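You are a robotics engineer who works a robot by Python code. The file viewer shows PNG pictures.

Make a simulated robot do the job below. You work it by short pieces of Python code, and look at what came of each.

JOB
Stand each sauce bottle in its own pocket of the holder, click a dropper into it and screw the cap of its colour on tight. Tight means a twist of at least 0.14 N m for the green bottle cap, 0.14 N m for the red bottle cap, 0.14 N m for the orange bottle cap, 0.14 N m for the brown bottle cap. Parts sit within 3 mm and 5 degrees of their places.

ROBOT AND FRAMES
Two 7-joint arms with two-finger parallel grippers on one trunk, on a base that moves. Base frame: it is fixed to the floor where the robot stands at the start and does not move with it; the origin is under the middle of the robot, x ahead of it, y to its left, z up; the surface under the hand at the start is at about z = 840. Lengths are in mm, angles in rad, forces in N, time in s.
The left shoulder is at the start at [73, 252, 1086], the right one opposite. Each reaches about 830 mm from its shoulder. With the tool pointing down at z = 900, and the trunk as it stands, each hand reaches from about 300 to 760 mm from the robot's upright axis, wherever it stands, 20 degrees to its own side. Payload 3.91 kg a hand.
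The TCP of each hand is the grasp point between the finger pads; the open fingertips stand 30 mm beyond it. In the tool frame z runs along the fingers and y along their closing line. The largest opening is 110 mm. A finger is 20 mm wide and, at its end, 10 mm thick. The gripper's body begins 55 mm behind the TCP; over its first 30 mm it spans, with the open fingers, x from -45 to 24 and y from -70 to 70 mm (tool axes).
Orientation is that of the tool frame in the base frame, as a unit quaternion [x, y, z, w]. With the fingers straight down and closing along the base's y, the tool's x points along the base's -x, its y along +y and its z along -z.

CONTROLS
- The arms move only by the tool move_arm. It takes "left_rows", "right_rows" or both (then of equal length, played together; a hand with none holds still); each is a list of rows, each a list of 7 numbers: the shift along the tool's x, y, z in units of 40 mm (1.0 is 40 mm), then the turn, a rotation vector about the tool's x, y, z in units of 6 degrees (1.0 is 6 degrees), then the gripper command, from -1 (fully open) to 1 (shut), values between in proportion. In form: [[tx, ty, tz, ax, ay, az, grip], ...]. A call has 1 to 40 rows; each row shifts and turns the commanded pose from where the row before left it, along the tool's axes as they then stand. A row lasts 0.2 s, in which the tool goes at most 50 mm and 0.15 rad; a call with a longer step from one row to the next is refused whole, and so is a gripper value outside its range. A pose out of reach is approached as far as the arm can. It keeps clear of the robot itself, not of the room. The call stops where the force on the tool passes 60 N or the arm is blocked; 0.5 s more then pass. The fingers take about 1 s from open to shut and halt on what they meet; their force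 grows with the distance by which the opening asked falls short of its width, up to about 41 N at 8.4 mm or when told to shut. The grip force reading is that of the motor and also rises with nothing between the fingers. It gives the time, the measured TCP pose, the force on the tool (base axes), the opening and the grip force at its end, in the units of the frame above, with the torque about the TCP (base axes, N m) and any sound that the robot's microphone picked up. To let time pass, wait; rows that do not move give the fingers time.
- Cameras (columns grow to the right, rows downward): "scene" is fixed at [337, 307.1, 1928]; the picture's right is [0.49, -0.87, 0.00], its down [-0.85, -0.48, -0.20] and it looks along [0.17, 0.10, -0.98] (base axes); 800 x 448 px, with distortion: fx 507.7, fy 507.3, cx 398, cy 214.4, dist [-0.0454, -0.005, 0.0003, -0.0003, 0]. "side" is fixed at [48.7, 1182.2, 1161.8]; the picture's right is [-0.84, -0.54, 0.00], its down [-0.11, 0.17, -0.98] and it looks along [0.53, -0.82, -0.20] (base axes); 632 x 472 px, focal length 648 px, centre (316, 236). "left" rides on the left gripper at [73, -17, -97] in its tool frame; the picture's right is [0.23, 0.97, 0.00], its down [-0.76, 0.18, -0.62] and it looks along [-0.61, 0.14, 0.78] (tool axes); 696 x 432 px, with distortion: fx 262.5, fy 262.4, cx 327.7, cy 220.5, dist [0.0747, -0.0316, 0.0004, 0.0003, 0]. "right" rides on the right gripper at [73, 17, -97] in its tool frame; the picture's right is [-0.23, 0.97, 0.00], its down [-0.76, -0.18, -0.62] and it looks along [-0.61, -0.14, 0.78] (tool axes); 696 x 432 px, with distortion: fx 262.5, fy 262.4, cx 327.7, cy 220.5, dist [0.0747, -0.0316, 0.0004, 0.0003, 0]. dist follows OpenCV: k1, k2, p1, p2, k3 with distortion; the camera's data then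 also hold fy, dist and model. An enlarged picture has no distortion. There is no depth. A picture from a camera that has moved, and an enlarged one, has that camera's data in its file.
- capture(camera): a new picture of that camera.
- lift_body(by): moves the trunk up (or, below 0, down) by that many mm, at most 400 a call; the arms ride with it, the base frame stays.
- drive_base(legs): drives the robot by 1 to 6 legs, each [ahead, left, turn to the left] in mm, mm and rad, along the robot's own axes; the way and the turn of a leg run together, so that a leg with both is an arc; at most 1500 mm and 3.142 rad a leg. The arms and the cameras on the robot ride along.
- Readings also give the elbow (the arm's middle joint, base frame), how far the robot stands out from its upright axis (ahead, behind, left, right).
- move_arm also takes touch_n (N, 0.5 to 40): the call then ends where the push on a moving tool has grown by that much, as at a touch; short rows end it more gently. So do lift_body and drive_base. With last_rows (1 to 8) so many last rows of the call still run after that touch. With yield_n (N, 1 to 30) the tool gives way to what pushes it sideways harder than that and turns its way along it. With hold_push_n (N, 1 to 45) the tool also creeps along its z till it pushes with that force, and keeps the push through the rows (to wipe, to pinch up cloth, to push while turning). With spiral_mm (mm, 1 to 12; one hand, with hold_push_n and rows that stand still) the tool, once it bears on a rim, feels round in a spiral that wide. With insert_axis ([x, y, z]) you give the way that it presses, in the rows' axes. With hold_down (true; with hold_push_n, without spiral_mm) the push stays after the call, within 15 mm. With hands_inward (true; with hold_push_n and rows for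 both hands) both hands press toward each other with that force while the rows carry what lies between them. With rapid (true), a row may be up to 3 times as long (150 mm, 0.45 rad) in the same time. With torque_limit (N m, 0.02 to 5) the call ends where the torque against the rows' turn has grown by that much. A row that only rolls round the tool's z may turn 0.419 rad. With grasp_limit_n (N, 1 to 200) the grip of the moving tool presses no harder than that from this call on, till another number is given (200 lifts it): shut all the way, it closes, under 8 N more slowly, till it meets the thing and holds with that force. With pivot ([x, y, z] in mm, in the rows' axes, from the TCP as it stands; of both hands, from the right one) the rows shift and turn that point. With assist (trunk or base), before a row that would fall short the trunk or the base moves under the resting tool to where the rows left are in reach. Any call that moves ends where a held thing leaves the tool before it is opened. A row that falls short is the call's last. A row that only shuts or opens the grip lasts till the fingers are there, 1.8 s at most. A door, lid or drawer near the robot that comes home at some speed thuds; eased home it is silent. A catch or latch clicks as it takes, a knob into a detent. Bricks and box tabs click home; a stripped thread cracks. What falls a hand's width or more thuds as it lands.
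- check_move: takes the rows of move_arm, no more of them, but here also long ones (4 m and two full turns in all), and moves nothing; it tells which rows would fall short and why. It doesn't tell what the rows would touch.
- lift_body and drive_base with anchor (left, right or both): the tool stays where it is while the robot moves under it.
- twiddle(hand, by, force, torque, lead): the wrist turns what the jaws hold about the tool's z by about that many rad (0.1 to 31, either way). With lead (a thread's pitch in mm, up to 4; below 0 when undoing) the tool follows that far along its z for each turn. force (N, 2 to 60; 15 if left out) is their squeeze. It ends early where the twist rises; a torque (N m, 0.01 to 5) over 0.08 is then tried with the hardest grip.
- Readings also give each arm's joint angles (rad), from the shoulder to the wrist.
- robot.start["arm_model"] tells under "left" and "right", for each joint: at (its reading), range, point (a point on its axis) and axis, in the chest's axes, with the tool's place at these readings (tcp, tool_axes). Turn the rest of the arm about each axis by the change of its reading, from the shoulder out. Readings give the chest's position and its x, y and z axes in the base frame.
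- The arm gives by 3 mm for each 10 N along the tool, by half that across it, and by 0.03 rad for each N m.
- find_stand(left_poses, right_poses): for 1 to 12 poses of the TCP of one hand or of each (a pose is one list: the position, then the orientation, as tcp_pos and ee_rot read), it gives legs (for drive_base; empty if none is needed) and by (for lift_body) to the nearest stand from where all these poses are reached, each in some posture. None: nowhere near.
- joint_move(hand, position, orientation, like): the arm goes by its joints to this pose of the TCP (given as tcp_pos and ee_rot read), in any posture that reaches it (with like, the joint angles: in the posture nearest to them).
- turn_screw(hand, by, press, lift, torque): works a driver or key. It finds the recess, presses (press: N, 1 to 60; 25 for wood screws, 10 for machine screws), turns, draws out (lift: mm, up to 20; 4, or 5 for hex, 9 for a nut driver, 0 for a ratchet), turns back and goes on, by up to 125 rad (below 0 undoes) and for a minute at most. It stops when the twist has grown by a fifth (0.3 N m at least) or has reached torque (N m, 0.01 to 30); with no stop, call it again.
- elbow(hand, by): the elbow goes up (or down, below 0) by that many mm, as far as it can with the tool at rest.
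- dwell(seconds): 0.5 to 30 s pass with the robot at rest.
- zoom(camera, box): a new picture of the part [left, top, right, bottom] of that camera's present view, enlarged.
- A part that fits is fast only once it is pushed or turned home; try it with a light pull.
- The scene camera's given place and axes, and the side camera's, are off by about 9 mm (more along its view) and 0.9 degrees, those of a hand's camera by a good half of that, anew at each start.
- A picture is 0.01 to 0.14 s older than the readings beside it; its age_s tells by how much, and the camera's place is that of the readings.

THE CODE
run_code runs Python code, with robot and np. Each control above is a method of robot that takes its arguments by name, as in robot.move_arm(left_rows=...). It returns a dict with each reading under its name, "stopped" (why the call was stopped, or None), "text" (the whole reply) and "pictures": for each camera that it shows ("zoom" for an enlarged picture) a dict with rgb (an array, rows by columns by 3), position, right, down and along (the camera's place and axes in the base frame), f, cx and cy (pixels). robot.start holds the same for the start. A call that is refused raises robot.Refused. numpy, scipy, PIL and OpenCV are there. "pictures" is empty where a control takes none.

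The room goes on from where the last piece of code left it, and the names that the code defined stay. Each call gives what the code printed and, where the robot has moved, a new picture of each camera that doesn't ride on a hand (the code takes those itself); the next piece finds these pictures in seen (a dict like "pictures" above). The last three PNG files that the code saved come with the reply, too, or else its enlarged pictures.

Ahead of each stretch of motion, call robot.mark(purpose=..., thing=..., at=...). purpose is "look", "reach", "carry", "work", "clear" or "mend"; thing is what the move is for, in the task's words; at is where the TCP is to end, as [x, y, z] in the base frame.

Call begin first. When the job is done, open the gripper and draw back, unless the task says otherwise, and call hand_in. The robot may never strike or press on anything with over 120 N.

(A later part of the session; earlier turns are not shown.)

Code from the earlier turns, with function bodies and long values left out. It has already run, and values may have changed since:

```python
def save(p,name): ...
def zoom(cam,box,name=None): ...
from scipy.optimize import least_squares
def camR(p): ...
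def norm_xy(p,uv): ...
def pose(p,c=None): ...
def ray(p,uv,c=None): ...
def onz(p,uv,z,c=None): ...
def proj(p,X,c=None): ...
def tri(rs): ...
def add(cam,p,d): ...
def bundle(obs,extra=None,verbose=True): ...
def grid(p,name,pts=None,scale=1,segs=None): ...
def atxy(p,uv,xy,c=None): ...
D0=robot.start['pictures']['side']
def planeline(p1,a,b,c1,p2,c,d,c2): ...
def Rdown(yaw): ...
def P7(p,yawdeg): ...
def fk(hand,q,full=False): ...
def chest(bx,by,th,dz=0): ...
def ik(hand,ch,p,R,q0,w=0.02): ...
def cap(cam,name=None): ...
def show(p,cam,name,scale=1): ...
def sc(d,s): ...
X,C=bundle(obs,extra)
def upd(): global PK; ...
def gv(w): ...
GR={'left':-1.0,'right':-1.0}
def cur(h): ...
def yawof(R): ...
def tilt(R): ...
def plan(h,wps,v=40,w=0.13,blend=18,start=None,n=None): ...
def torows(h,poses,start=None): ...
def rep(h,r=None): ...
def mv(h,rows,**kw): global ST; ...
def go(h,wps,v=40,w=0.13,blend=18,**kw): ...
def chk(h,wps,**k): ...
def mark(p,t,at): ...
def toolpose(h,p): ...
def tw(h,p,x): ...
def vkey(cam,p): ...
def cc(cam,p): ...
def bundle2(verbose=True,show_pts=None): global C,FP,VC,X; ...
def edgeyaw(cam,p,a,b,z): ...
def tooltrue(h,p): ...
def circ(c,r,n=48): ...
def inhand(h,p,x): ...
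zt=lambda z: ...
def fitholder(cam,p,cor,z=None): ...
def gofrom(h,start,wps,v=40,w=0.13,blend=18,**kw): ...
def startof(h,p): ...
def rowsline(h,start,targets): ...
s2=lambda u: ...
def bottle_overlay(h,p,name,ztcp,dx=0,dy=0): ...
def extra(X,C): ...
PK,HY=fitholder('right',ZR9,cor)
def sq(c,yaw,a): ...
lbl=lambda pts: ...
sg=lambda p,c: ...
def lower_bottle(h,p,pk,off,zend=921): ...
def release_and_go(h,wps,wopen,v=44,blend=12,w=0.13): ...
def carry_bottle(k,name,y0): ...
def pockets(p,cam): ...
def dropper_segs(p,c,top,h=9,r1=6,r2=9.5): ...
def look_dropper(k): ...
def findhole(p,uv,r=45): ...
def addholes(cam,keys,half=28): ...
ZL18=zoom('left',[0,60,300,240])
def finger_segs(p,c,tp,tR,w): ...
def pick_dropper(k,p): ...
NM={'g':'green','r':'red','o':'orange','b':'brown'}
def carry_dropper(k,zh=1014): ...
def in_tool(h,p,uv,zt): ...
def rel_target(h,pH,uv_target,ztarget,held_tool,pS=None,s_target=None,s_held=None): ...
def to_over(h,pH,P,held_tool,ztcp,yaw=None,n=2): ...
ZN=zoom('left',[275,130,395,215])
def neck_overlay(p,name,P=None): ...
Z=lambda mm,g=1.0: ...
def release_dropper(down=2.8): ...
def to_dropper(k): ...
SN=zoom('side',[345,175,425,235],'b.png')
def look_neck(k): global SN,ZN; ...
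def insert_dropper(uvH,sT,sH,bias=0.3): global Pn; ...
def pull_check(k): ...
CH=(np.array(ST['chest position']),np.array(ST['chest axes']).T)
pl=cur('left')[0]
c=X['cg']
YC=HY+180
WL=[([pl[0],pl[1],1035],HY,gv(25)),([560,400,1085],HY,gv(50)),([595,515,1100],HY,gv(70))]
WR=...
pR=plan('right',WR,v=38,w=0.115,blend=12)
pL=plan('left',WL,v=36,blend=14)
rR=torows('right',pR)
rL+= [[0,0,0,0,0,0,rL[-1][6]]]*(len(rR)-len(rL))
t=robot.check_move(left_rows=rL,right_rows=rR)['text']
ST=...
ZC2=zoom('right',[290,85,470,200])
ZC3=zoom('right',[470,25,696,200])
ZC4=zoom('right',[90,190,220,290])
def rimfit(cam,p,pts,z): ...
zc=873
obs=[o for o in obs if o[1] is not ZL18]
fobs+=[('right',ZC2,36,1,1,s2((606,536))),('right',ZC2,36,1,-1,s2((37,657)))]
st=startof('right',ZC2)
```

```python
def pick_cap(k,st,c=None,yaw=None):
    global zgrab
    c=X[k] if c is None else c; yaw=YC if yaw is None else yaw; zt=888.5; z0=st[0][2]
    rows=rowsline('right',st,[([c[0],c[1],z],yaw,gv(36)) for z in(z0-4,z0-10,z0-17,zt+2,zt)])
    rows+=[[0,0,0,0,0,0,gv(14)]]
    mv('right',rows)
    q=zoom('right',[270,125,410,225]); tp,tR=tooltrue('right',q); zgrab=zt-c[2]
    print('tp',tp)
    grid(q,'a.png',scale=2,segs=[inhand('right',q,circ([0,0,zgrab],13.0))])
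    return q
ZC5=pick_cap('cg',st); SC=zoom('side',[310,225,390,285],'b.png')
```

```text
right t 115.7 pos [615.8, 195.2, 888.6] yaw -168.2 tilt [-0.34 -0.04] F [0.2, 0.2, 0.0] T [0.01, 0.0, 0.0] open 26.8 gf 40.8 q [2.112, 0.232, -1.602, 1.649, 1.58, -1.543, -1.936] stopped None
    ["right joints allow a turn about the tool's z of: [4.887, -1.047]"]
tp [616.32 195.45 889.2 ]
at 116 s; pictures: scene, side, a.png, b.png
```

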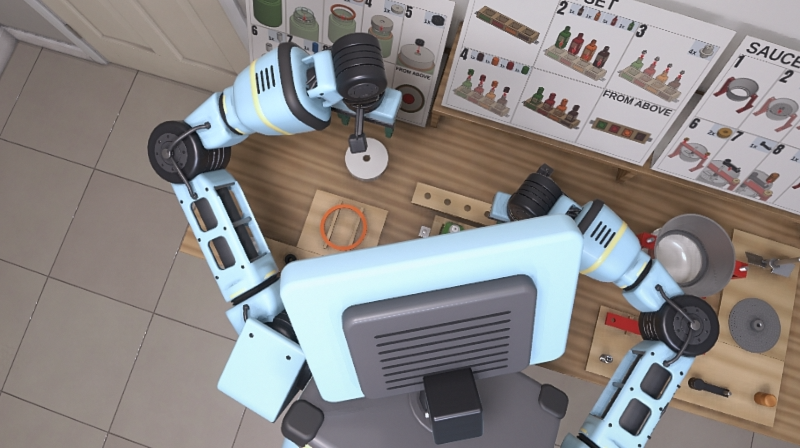

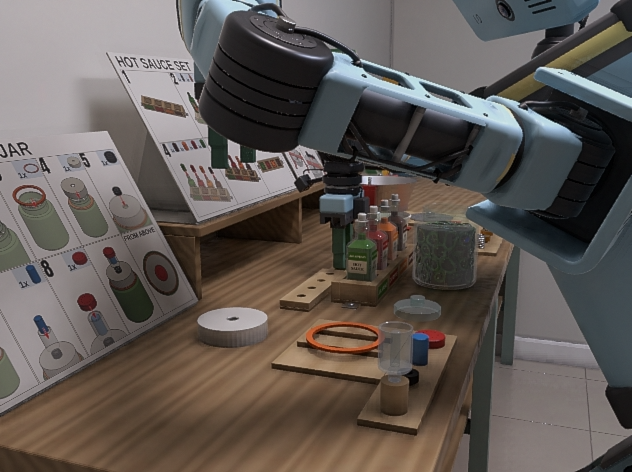

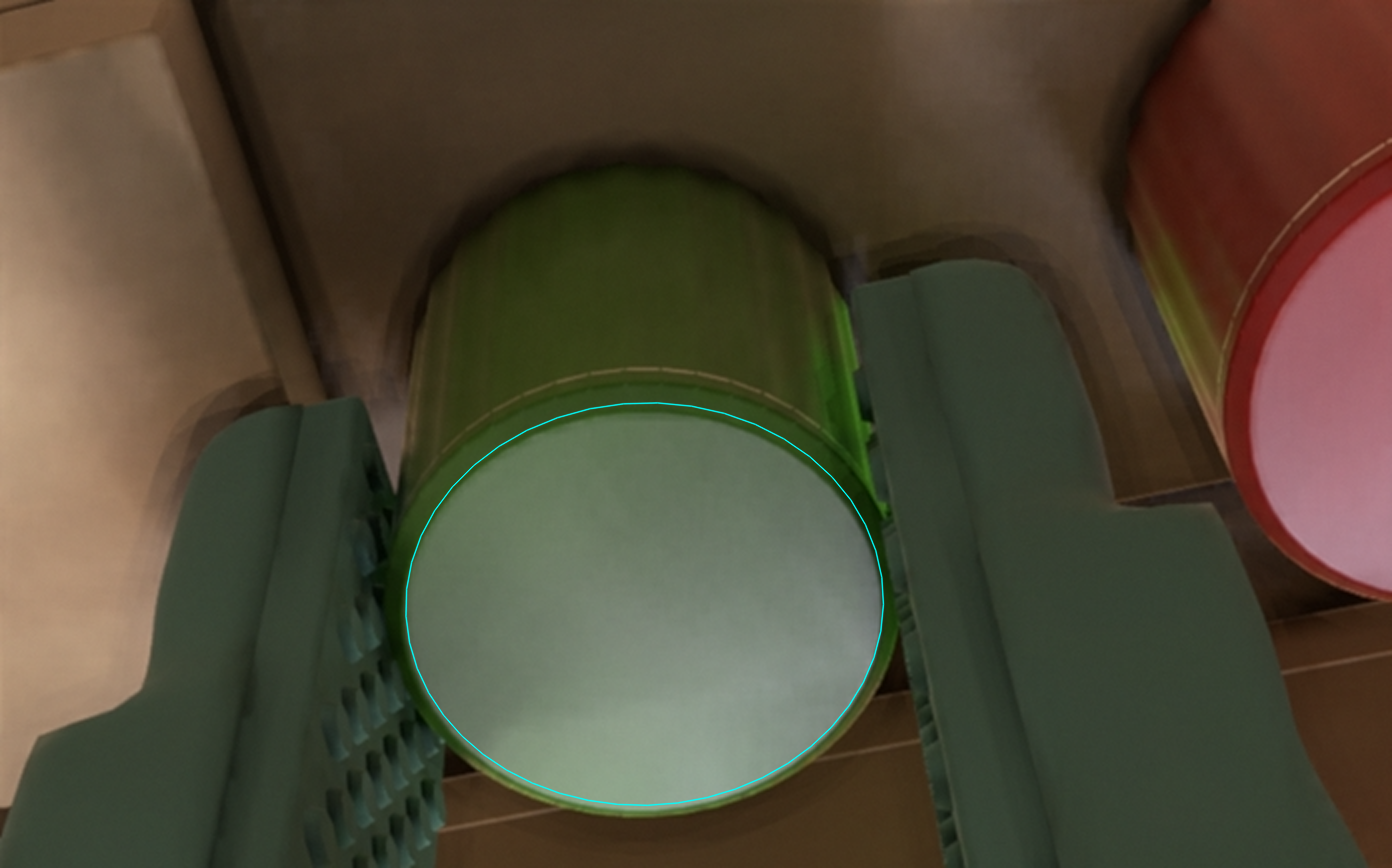

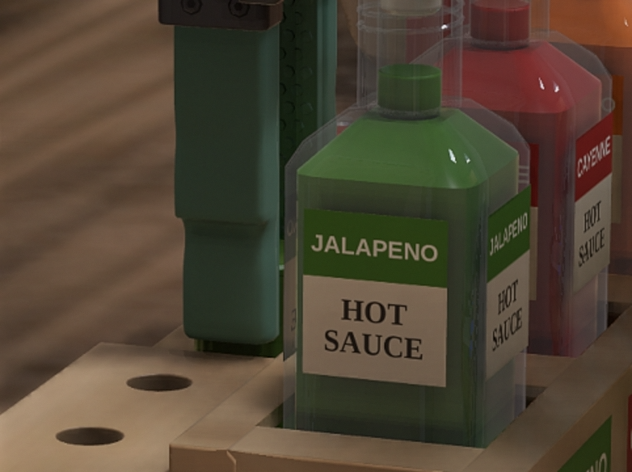

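```python
def cap_in_hand(p,pts,zt):
    P=np.array([in_tool('right',p,s2(u),zt) for u in pts])[:,:2]
    s=least_squares(lambda v:np.linalg.norm(P-v[:2],axis=1)-v[2],[*P.mean(0),13]); print('cap in hand',s.x); return np.array([*s.x[:2],zt])
held=cap_in_hand(ZC5,[(406,615),(880,605),(645,411),(640,811)],16.2)
def carry_cap(k,j7=-2.8,zh=1032):
    global YS
    p0=cur('right')[0]; y0=yawof(cur('right')[1])%360; pk=PK[k]+np.array([-0.7,-0.7,0]); g=GR['right']
    q,e,m=ik('right',CH,[pk[0],pk[1],1000],Rdown(np.radians(y0)).as_matrix(),ST['right_joint angles']); YS=y0+np.degrees(q[6]-j7); print(q,'yaw',YS)
    W=[([p0[0]+2,p0[1],935],y0,g),([p0[0]+1,p0[1],1040],y0+4,g),([(p0[0]+pk[0])/2,(p0[1]+pk[1])/2,1048],(y0+YS)/2,g),([pk[0],pk[1],1046],YS,g),([pk[0],pk[1],zh],YS,g)]
    ps=plan('right',W,v=36,w=0.115,blend=10); rows=torows('right',ps); t=robot.check_move(right_rows=rows)['text']; print(t,len(rows))
    if 'every row' in t:
        mark('carry',NM[k]+' bottle cap',[pk[0],pk[1],998]); mv('right',rows)
def look_cap(k):
    global ZN,SN
    ZN=zoom('right',[255,70,405,180]); u=proj(D0,np.array([*PK[k][:2],975]),C['side']); SN=zoom('side',[float(u[0]-40),float(u[1]-30),float(u[0]+40),float(u[1]+30)])
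    P=np.array([*PK[k][:2],943.6]); c=cc('right',ZN); tp,tR=tooltrue('right',ZN); Ph=tp+tR@(held+[0,0,30])
    grid(ZN,'b.png',scale=2,pts=proj(ZN,P,c)); grid(SN,'c.png',scale=2,pts=proj(SN,np.array([P,Ph]),C['side']))
    print('pred(2x)',proj(ZN,P,c)*2+.5,proj(SN,np.array([P,Ph]),C['side'])*2+.5,'tp',tp)
carry_cap('g'); look_cap('g')
```

```text
cap in hand [-0.63 -0.19 12.99]
[ 2.39 -0.02 -1.53  1.65  1.85 -1.58 -1.67] yaw 256.37305471094976
every row is in reach 19
right t 119.9 pos [522.7, 290.5, 1030.6] yaw -103.8 tilt [ 0.32 -0.04] F [-0.7, -0.4, 0.8] T [-0.01, 0.05, -0.01] open 26.8 gf 40.8 q [2.32, -0.045, -1.36, 1.618, 1.785, -1.759, -2.773] stopped None
    ["right joints allow a turn about the tool's z of: [5.585, -0.175]"]
pred(2x) [743.37 527.5 ] [[628.89 778.2 ]
 [661.93 368.64]] tp [ 522.08  292.82 1032.03]
at 120 s; pictures: scene, side, b.png, c.png
```

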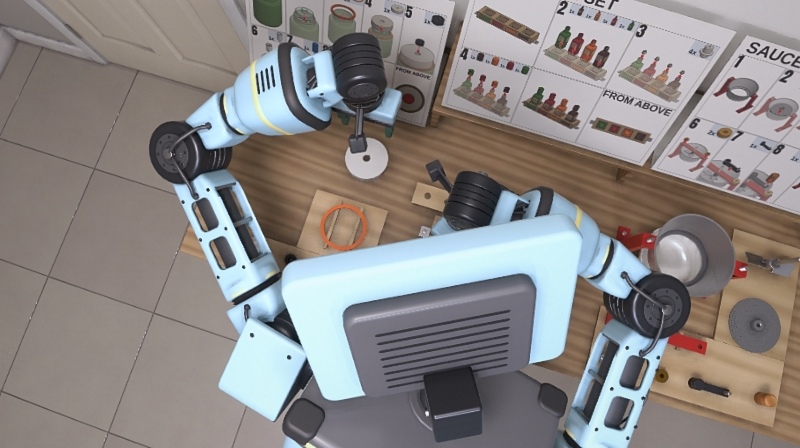

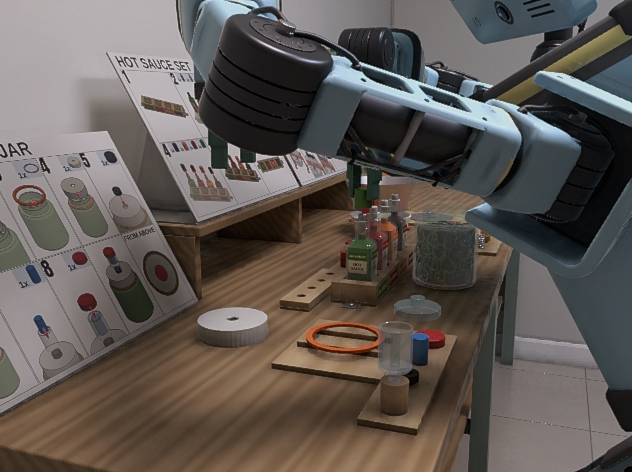

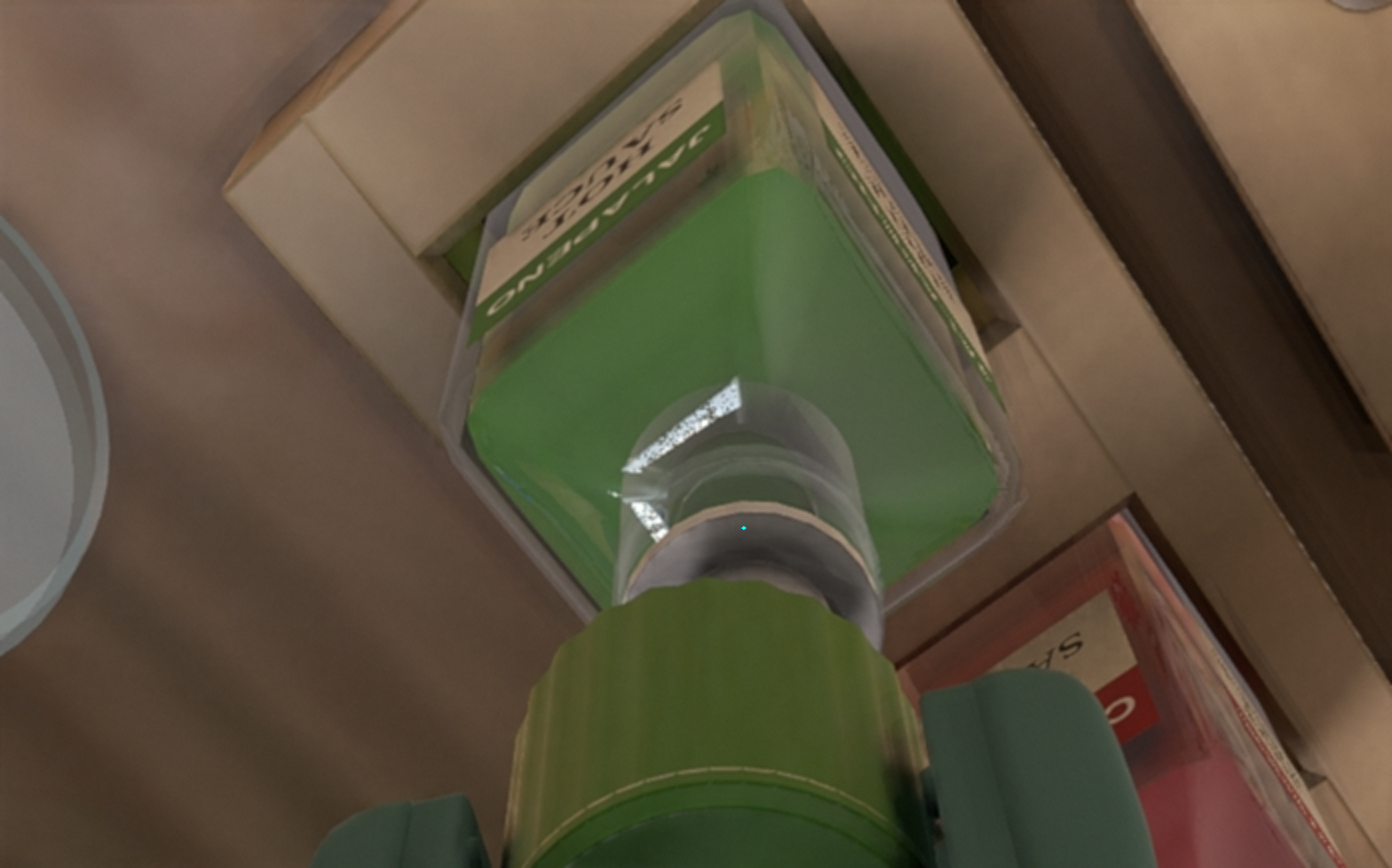

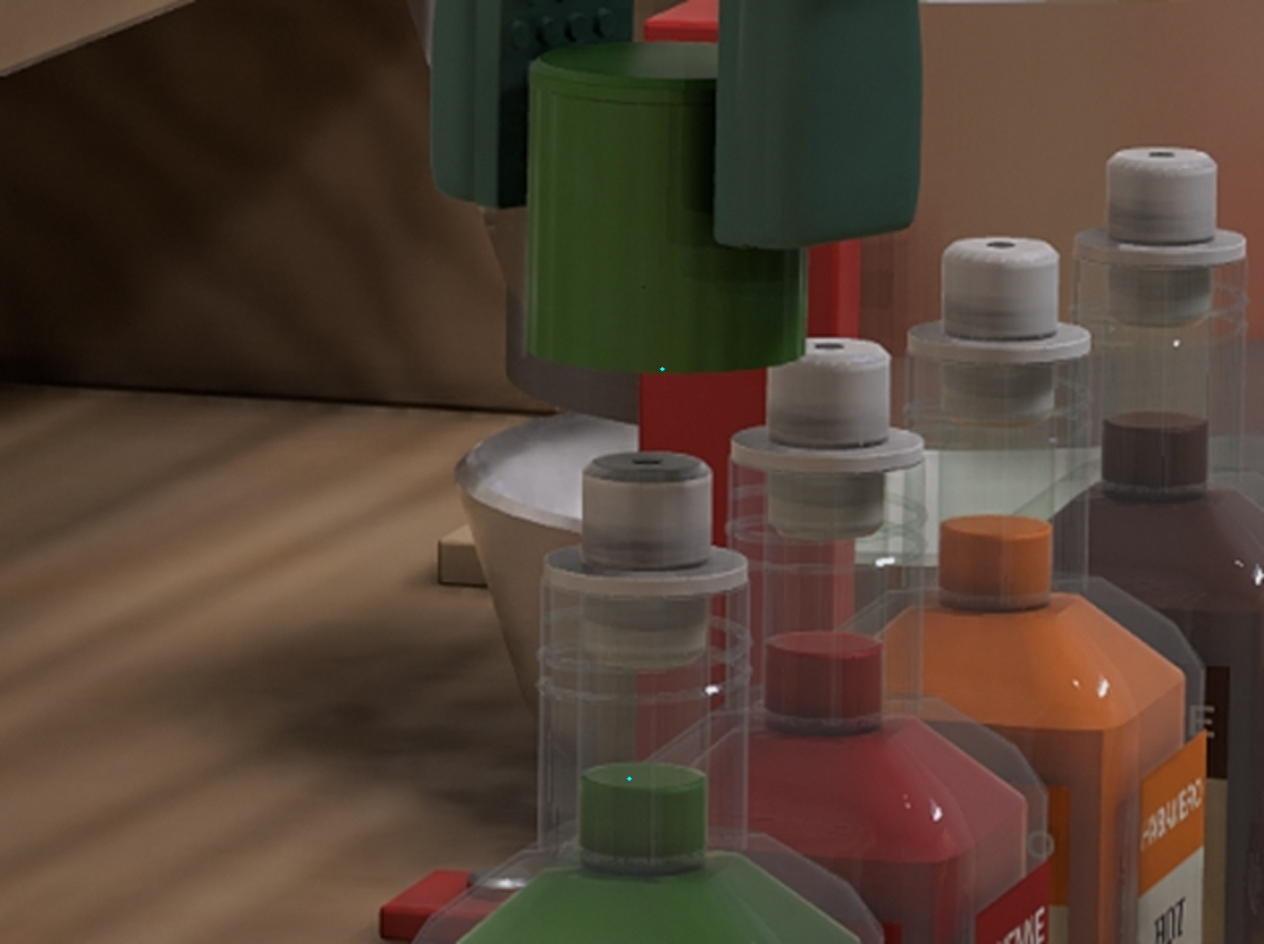

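```python
def flange_uv(p,pts,z=965.6,h='right'):
    c=cc(h,p); P=np.array([onz(p,s2(u),z,c) for u in pts])[:,:2]
    tp,_=tooltrue(h,p)
    s=least_squares(lambda v:np.linalg.norm(P-v,axis=1)-10,tp[:2]); print('flange',s.x,s.fun.round(2)); return proj(p,np.array([*s.x,z]),c)
uvf=flange_uv(ZN,[(630,598),(680,527),(752,512),(830,538),(870,580),(883,630)])
Pf=rel_target('right',ZN,uvf,965.6,held+[0,0,29.6],SN,s2((646,562)),s2((667,354)))
```

```text
flange [525.15 291.64] [-0.09  0.36 -0.12 -0.25  0.06  0.2 ]
hand only [525.15 291.64 965.6 ] both [524.83 291.17 964.71] res [-0.48  0.69 -1.11 -0.75 -0.14] held [522.06 292.14 986.23] offset [ 2.77 -0.98]
at 120 s; pictures: none, as the robot has not moved
```

```python
def set_cap(k,Pf):
    st=startof('right',ZN); g=GR['right']; z0=st[0][2]
    tgt=Pf-Rdown(np.radians(YS)).apply([held[0],held[1],0])
    zs=[z0-3,z0-7]+list(np.arange(z0-12,1006,-5.0)); zs+=list(np.arange(zs[-1]-3,988,-2.5))
    r=mv('right',rowsline('right',st,[([tgt[0],tgt[1],z],YS,g) for z in zs]),touch_n=4)
    return r
def side_cap(k,name):
    u=proj(D0,np.array([*PK[k][:2],958]),C['side']); return zoom('side',[float(u[0]-40),float(u[1]-30),float(u[0]+40),float(u[1]+30)],name)
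set_cap('g',Pf); s0=side_cap('g','a.png'); _=zoom('right',[235,70,435,210],'b.png')
```

```text
right t 122.5 pos [526.7, 291.0, 999.5] yaw -103.6 tilt [-0.23  0.11] F [-0.1, -0.1, 0.6] T [-0.07, 0.0, -0.01] open 26.8 gf 41.0 q [2.26, -0.038, -1.398, 1.637, 1.737, -1.726, -2.779] stopped stopped in row 10 (right hand): the force on the tool changed by as much as was asked; the commanded pose now lies on the row's line, as far along as the tool got
    ["right joints allow a turn about the tool's z of: [6.109, -0.175]", "stopped in row 10 (right hand): the force on the tool changed by as much as was asked; the commanded pose now lies on the row's line, as far along as the tool got"]
at 122 s; pictures: scene, side, a.png, b.png
```

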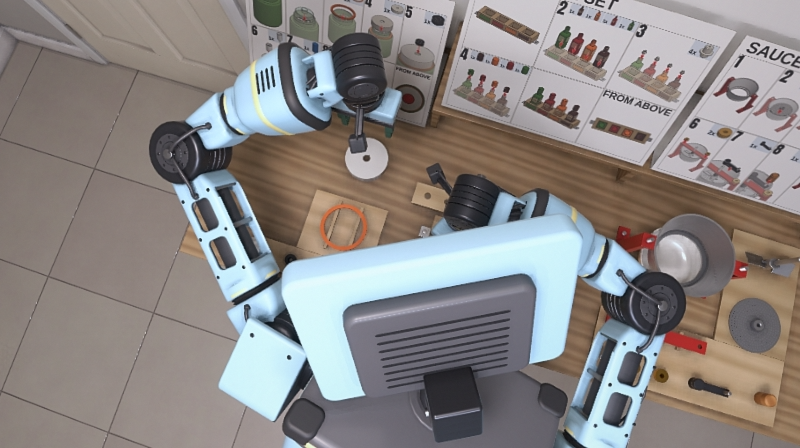

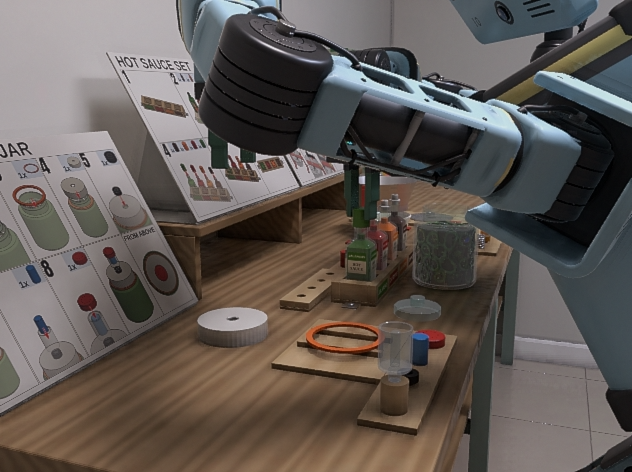

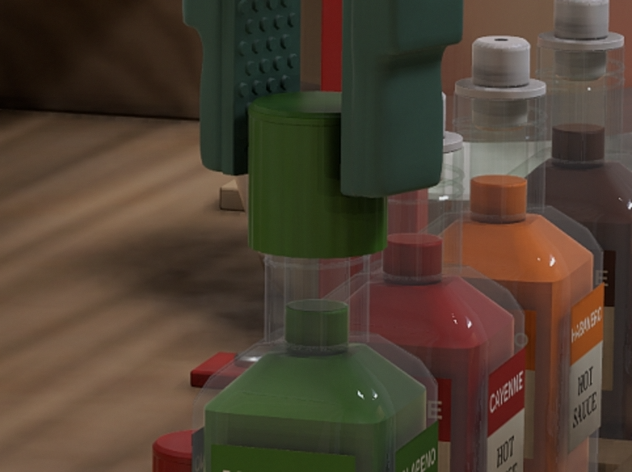

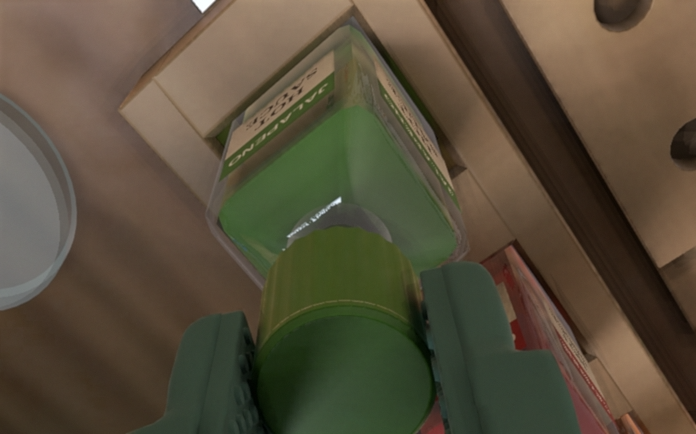

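```python
T=lambda rad,mm=0:[0,0,mm/40,0,0,float(np.degrees(rad)/6),GR['right']]
p0=cur('right')[0]; mark('work','green bottle cap',[p0[0],p0[1],996])
r=mv('right',[T(0.12)]+[T(0.25)]*21+[T(0.15)],hold_push_n=4,torque_limit=0.1,grasp_limit_n=14)
print(r['text'])
s1=side_cap('g','a.png'); _=zoom('right',[235,70,435,210],'b.png')
```

```text
right t 127.6 pos [526.2, 290.7, 996.8] yaw -59.8 tilt [-0.16 -0.04] F [-0.1, 0.0, 3.4] T [0.02, 0.04, 0.06] open 27.5 gf 14.2 q [2.452, -0.023, -1.593, 1.641, 1.911, -1.517, 2.688] stopped None
    ["right joints allow a turn about the tool's z of: [0.349, -5.76]"]
time_s: 127.6
left_tcp_pos: [596.4, 515.7, 1098.7]
left_ee_rot: [-0.104, 0.995, 0.0, -0.002]
left_contact_force: [-0.2, 0.0, 0.1]
left_torque: [0.03, -0.03, -0.01]
left_opening: 69.6
left_finger_force: 0.1
left_joint angles: [2.529, 1.012, -1.475, 1.815, 1.918, -1.948, 1.094]
left_elbow: [396.8, 714.8, 1168.8]
right_tcp_pos: [526.2, 290.7, 996.8]
right_ee_rot: [0.499, 0.867, -0.001, -0.001]
right_contact_force: [-0.1, 0.0, 3.4]
right_torque: [0.02, 0.04, 0.06]
right_opening: 27.5
right_finger_force: 14.2
right_joint angles: [2.452, -0.023, -1.593, 1.641, 1.911, -1.517, 2.688]
right_elbow: [521.8, -17.8, 1193.7]
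right joints allow a turn about the tool's z of: [0.349, -5.76]
trunk travel left (down, up): [-347.0, 168.0]
robot x, y, heading: [134.5, 199.3, -0.009]
stands out: [511.0, 307.0, 589.0, 308.0]
chest position: [192.7, 199.2, 1093.4]
chest axes: [[0.8576, -0.0054, -0.5142], [0.0063, 1.0, 0.0], [0.5142, -0.0033, 0.8577]]
at 128 s; pictures: scene, side, a.png, b.png
```

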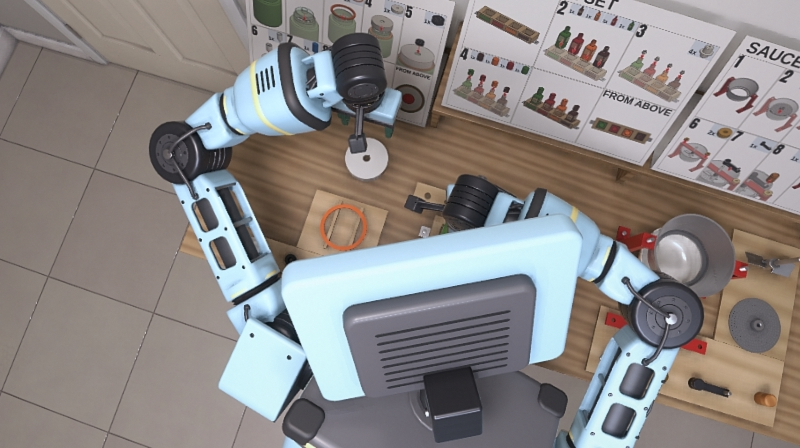

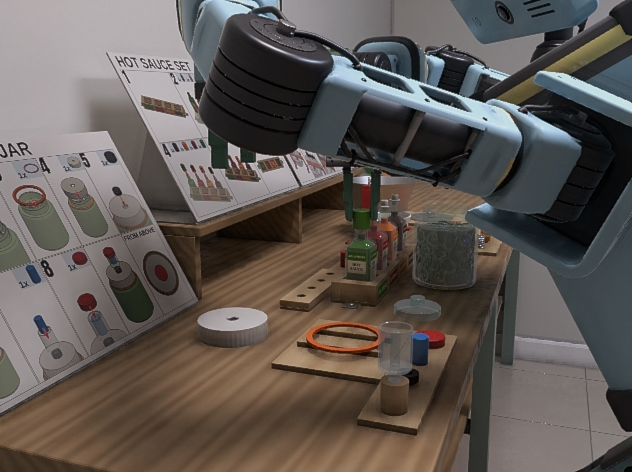

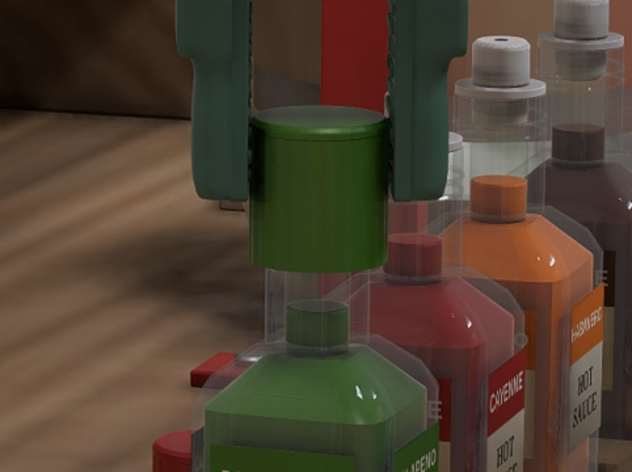

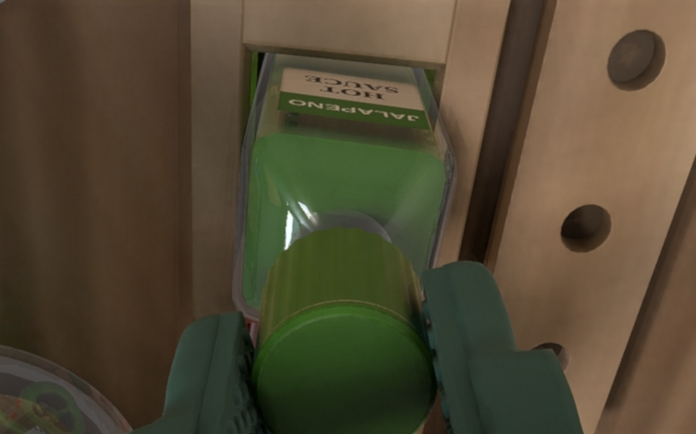

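```python
def regrip(back):
    n=int(np.ceil(back/0.4)); GR['right']=gv(36); rows=[T(0)]+[T(-back/n)]*n
    GR['right']=gv(14); rows+=[T(0)]
    return mv('right',rows)
regrip(4.4)
r=mv('right',[T(0.12)]+[T(0.22)]*20,hold_push_n=4,torque_limit=0.1)
s1=side_cap('g','a.png'); _=zoom('right',[235,70,435,210],'b.png')
```

```text
right t 131.6 pos [525.6, 292.2, 995.5] yaw -167.7 tilt [-0.13  0.1 ] F [0.7, -1.1, 0.2] T [0.05, 0.0, 0.02] open 27.0 gf 12.2 q [2.248, -0.042, -1.393, 1.639, 1.721, -1.731, -1.658] stopped None
    ["right joints allow a turn about the tool's z of: [4.887, -1.222]"]
right t 136.2 pos [526.0, 291.2, 993.1] yaw -66.7 tilt [0.06 0.1 ] F [1.1, 0.0, 6.2] T [-0.01, -0.03, 0.02] open 26.9 gf 11.6 q [2.379, -0.024, -1.531, 1.646, 1.84, -1.581, 2.836] stopped None
    ["right joints allow a turn about the tool's z of: [0.175, -5.76]"]
at 136 s; pictures: scene, side, a.png, b.png
```

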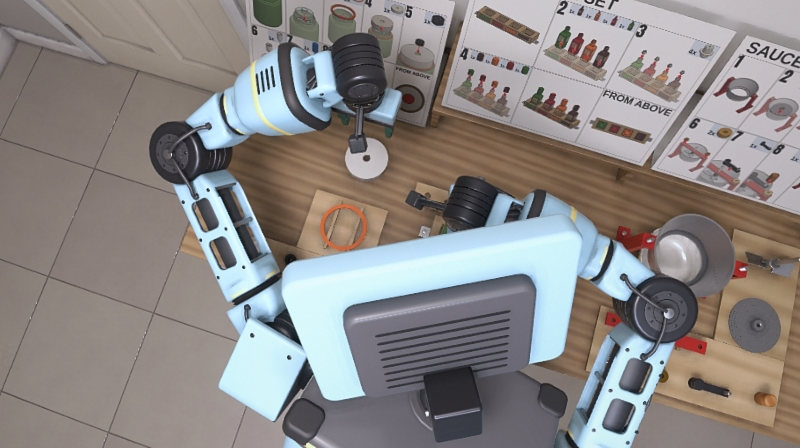

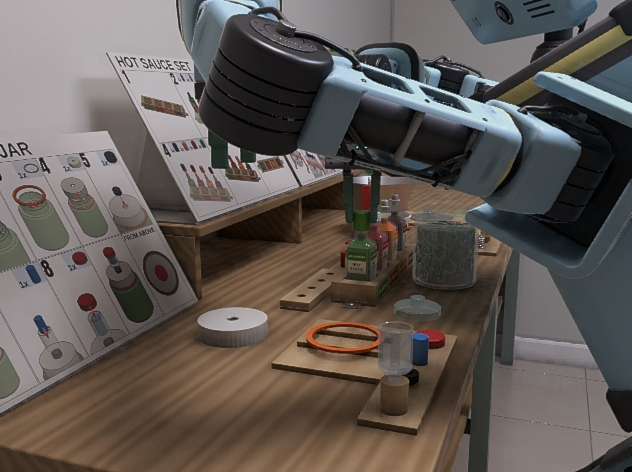

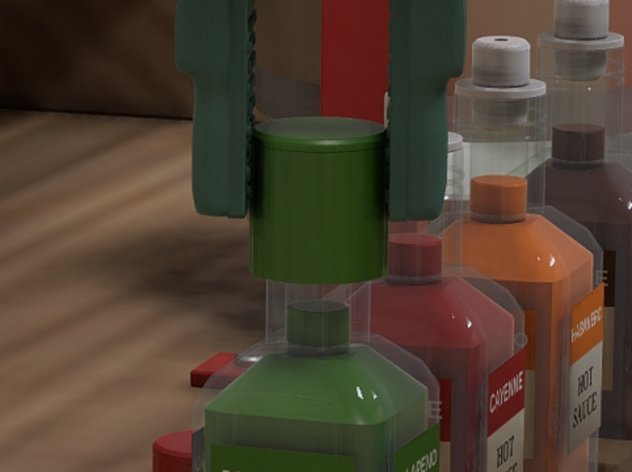

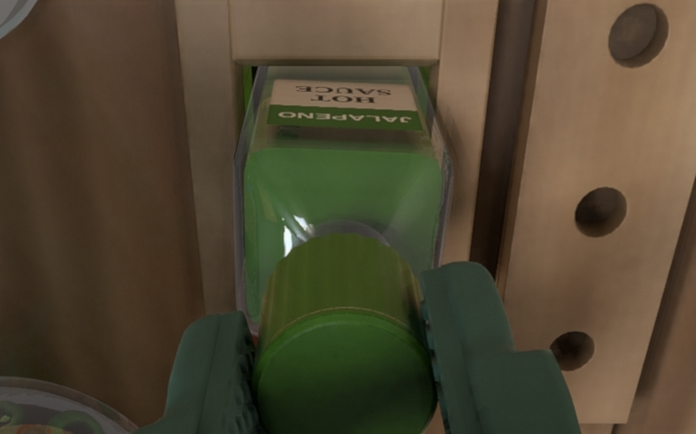

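```python
regrip(4.5)
r=mv('right',[T(0.12)]+[T(0.18)]*24,hold_push_n=4,torque_limit=0.1)
s1=side_cap('g','a.png'); _=zoom('right',[235,70,435,210],'b.png')
```

```text
right t 140.7 pos [526.7, 291.8, 991.6] yaw -168.6 tilt [ 0.13 -0.1 ] F [0.9, 0.0, -0.4] T [-0.01, 0.0, -0.03] open 27.4 gf 11.4 q [2.229, -0.045, -1.375, 1.642, 1.698, -1.751, -1.637] stopped None
    ["right joints allow a turn about the tool's z of: [4.712, -1.222]"]
right t 144.1 pos [526.5, 291.1, 989.9] yaw 62.2 tilt [0.14 0.22] F [-0.3, 0.3, 0.5] T [0.06, -0.01, -0.05] open 27.0 gf 11.9 q [2.257, -0.037, -1.407, 1.648, 1.724, -1.714, 0.616] stopped stopped in row 15 (right hand): the torque grew by the amount asked; the commanded pose is now the measured one
    ["right joints allow a turn about the tool's z of: [2.443, -3.491]", 'stopped in row 15 (right hand): the torque grew by the amount asked; the commanded pose is now the measured one']
at 144 s; pictures: scene, side, a.png, b.png
```

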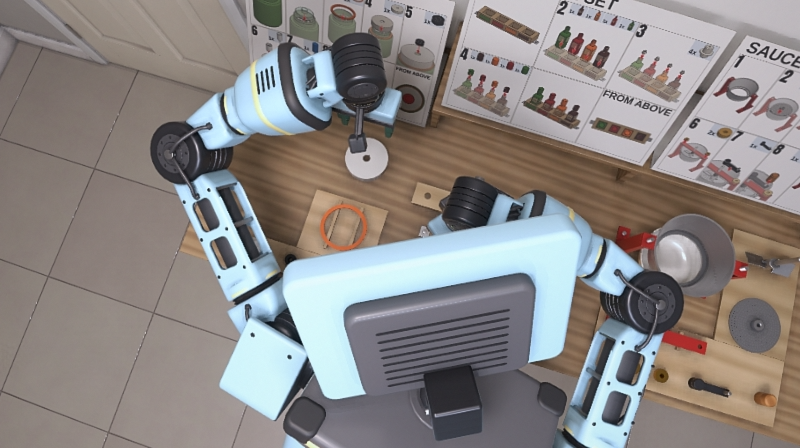

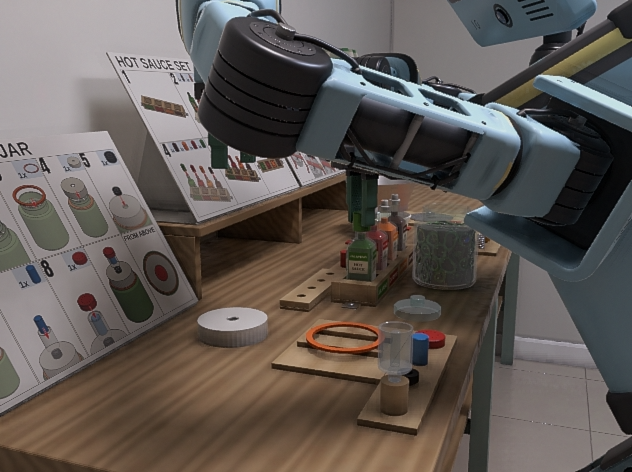

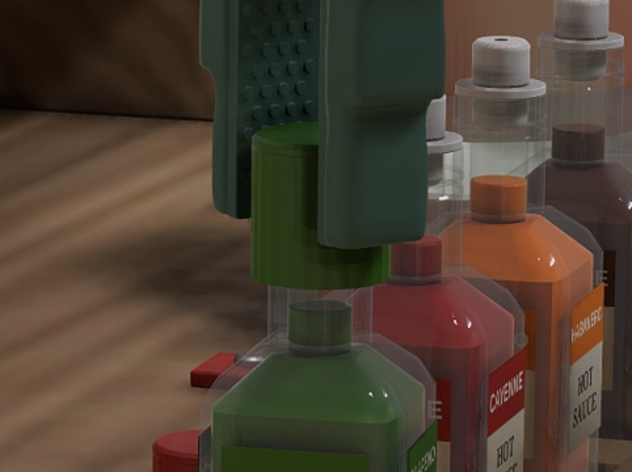

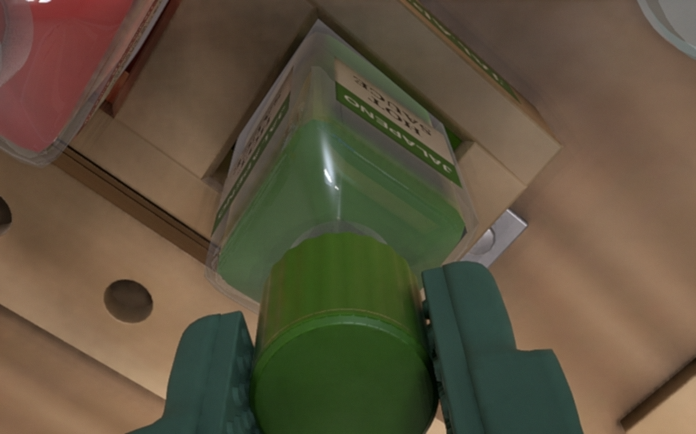

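```python
r=mv('right',[T(0),T(0)]+[T(0.04)]*20,torque_limit=0.22,grasp_limit_n=200)
s1=side_cap('g','a.png'); ZB=zoom('right',[235,70,435,210]); grid(ZB,'b.png',scale=2)
```

```text
right t 147.5 pos [526.7, 290.9, 989.8] yaw 45.9 tilt [0.06 0.15] F [-0.7, 0.3, 0.3] T [-0.01, 0.0, -0.01] open 26.8 gf 39.3 q [2.271, -0.035, -1.412, 1.648, 1.735, -1.707, 0.899] stopped stopped in row 10 (right hand): the torque grew by the amount asked; the commanded pose is now the measured one
    ["right joints allow a turn about the tool's z of: [2.094, -3.84]", 'stopped in row 10 (right hand): the torque grew by the amount asked; the commanded pose is now the measured one']
at 148 s; pictures: scene, side, a.png, b.png
```

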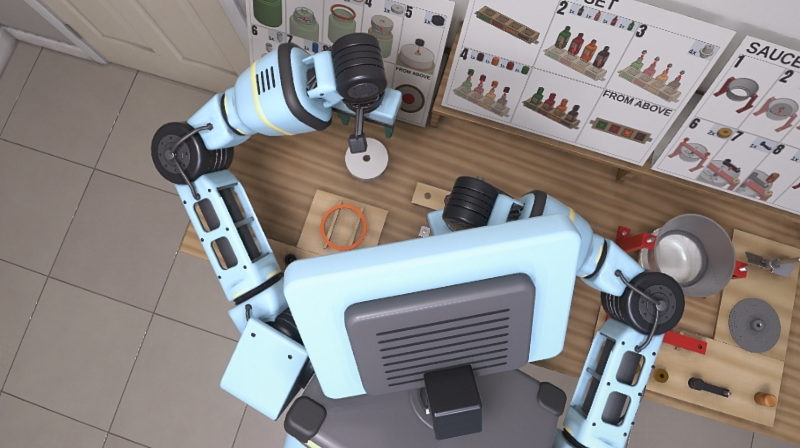

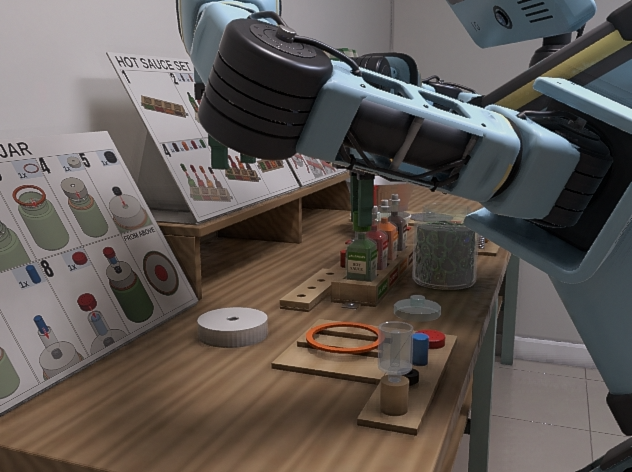

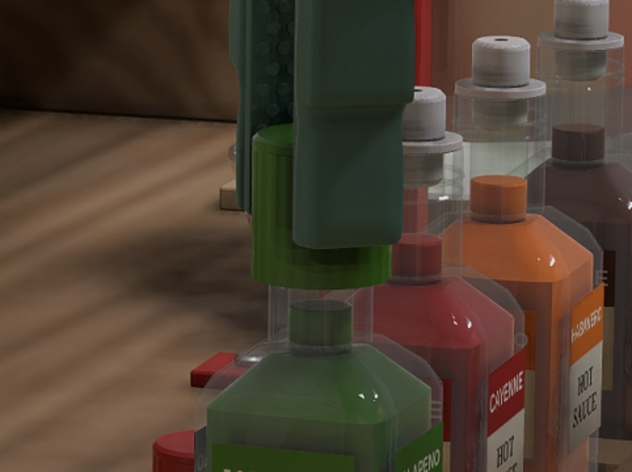

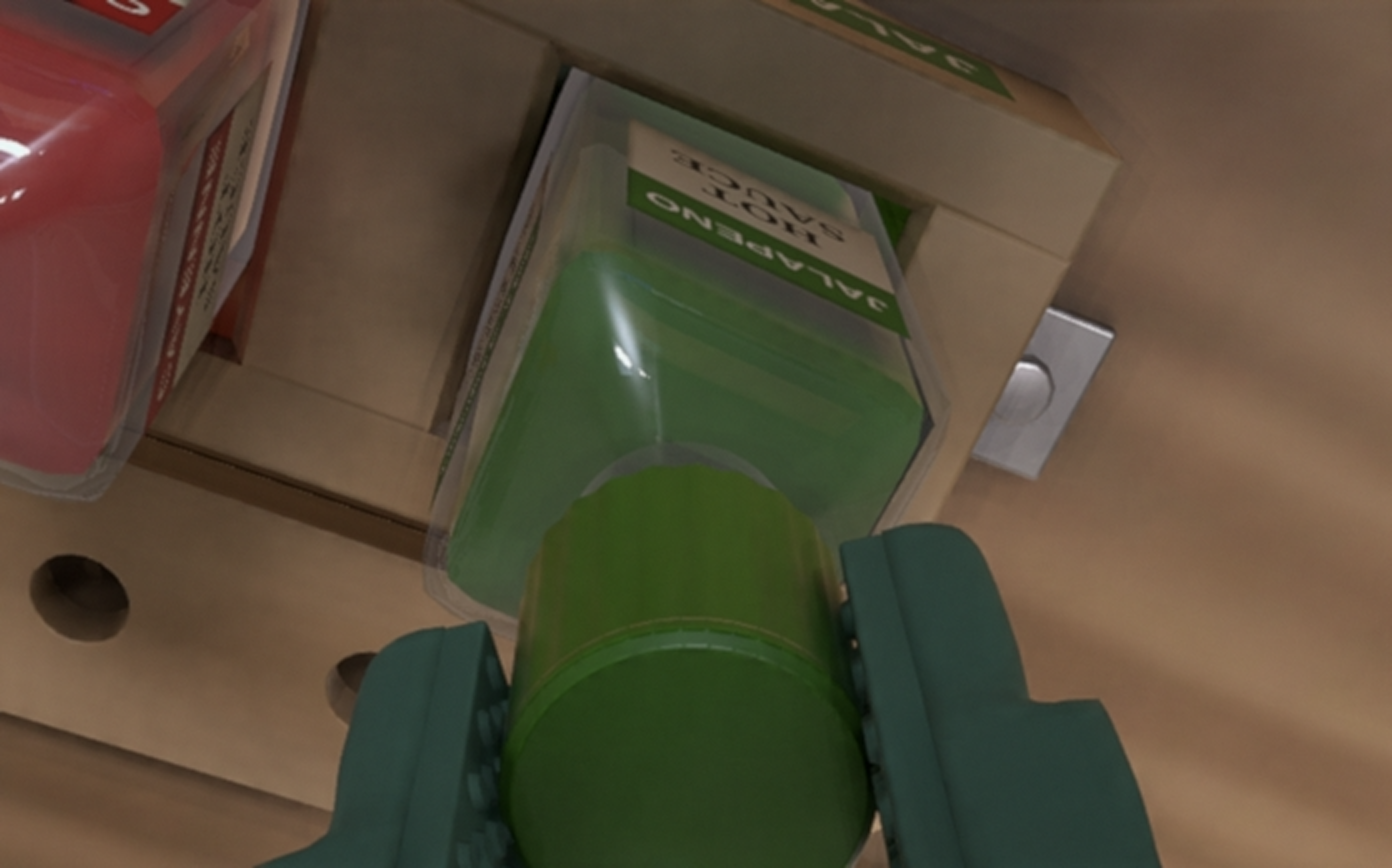

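```python
def yawline(p,a,b,z):
    y=edgeyaw('right',p,s2(a),s2(b),z); return y if y<60 else y-90
print('label',yawline(ZB,(629,168),(897,296),905.6),yawline(ZB,(627,205),(909,338),916),'holder',yawline(ZB,(552,38),(1070,261),873.6),yawline(ZB,(1119,160),(1070,261),873.6),yawline(ZB,(552,38),(432,433),873.6))
c=cc('right',ZB)
for uv,z in(((552,38),873.6),((936,204),873.6),((432,433),873.6),((629,168),905.6),((897,296),905.6)): print(onz(ZB,s2(uv),z,c))
SB1=zoom('side',[325,225,400,290]); grid(SB1,'a.png',scale=2)
```

```text
label 8.531851088763716 8.510088569553062 holder 11.352607278603983 13.70820449610514 12.065655678274755
[507.25 263.63 873.6 ]
[497.9  310.55 873.6 ]
[554.51 273.73 873.6 ]
[507.24 273.99 905.6 ]
[502.78 303.74 905.6 ]
at 148 s; pictures: a.png
```

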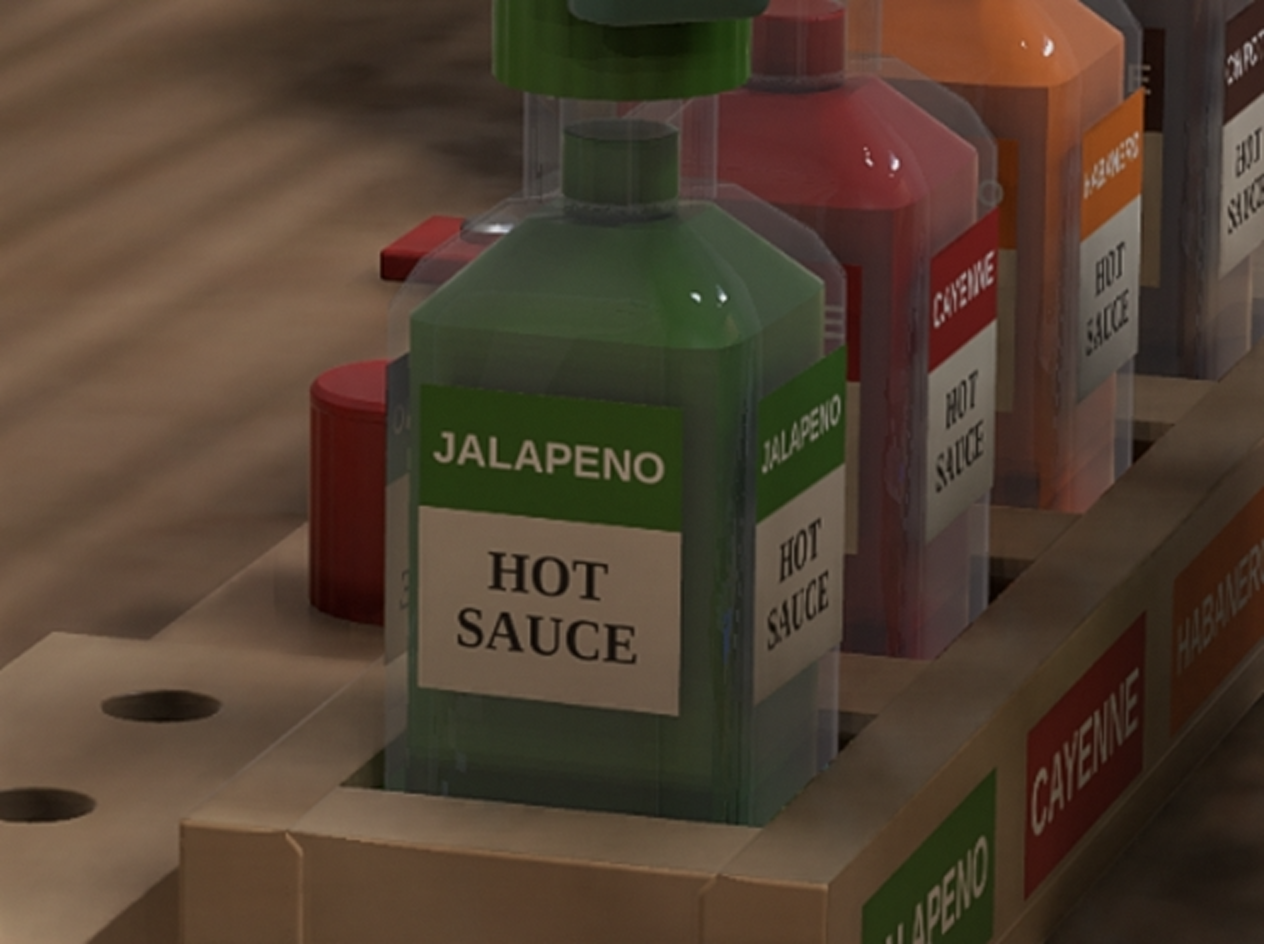

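```python
r=mv('right',[T(0.025),T(0.025),T(0),T(0),T(0)]); print([l for l in r['text'].split('\n') if 'mean' in l or 'heard' in l])
```

```text
right t 148.6 pos [526.7, 290.9, 989.8] yaw 43.4 tilt [0.17 0.19] F [0.3, 1.1, 0.0] T [0.0, 0.03, 0.24] open 26.8 gf 39.0 q [2.272, -0.035, -1.414, 1.648, 1.735, -1.707, 0.942] stopped None
    ["right joints allow a turn about the tool's z of: [2.094, -3.84]"]
['left_mean force: [0.18, 0.14, 0.14]', 'right_mean force: [-0.07, -0.01, -0.16]']
at 149 s; pictures: scene, side
```

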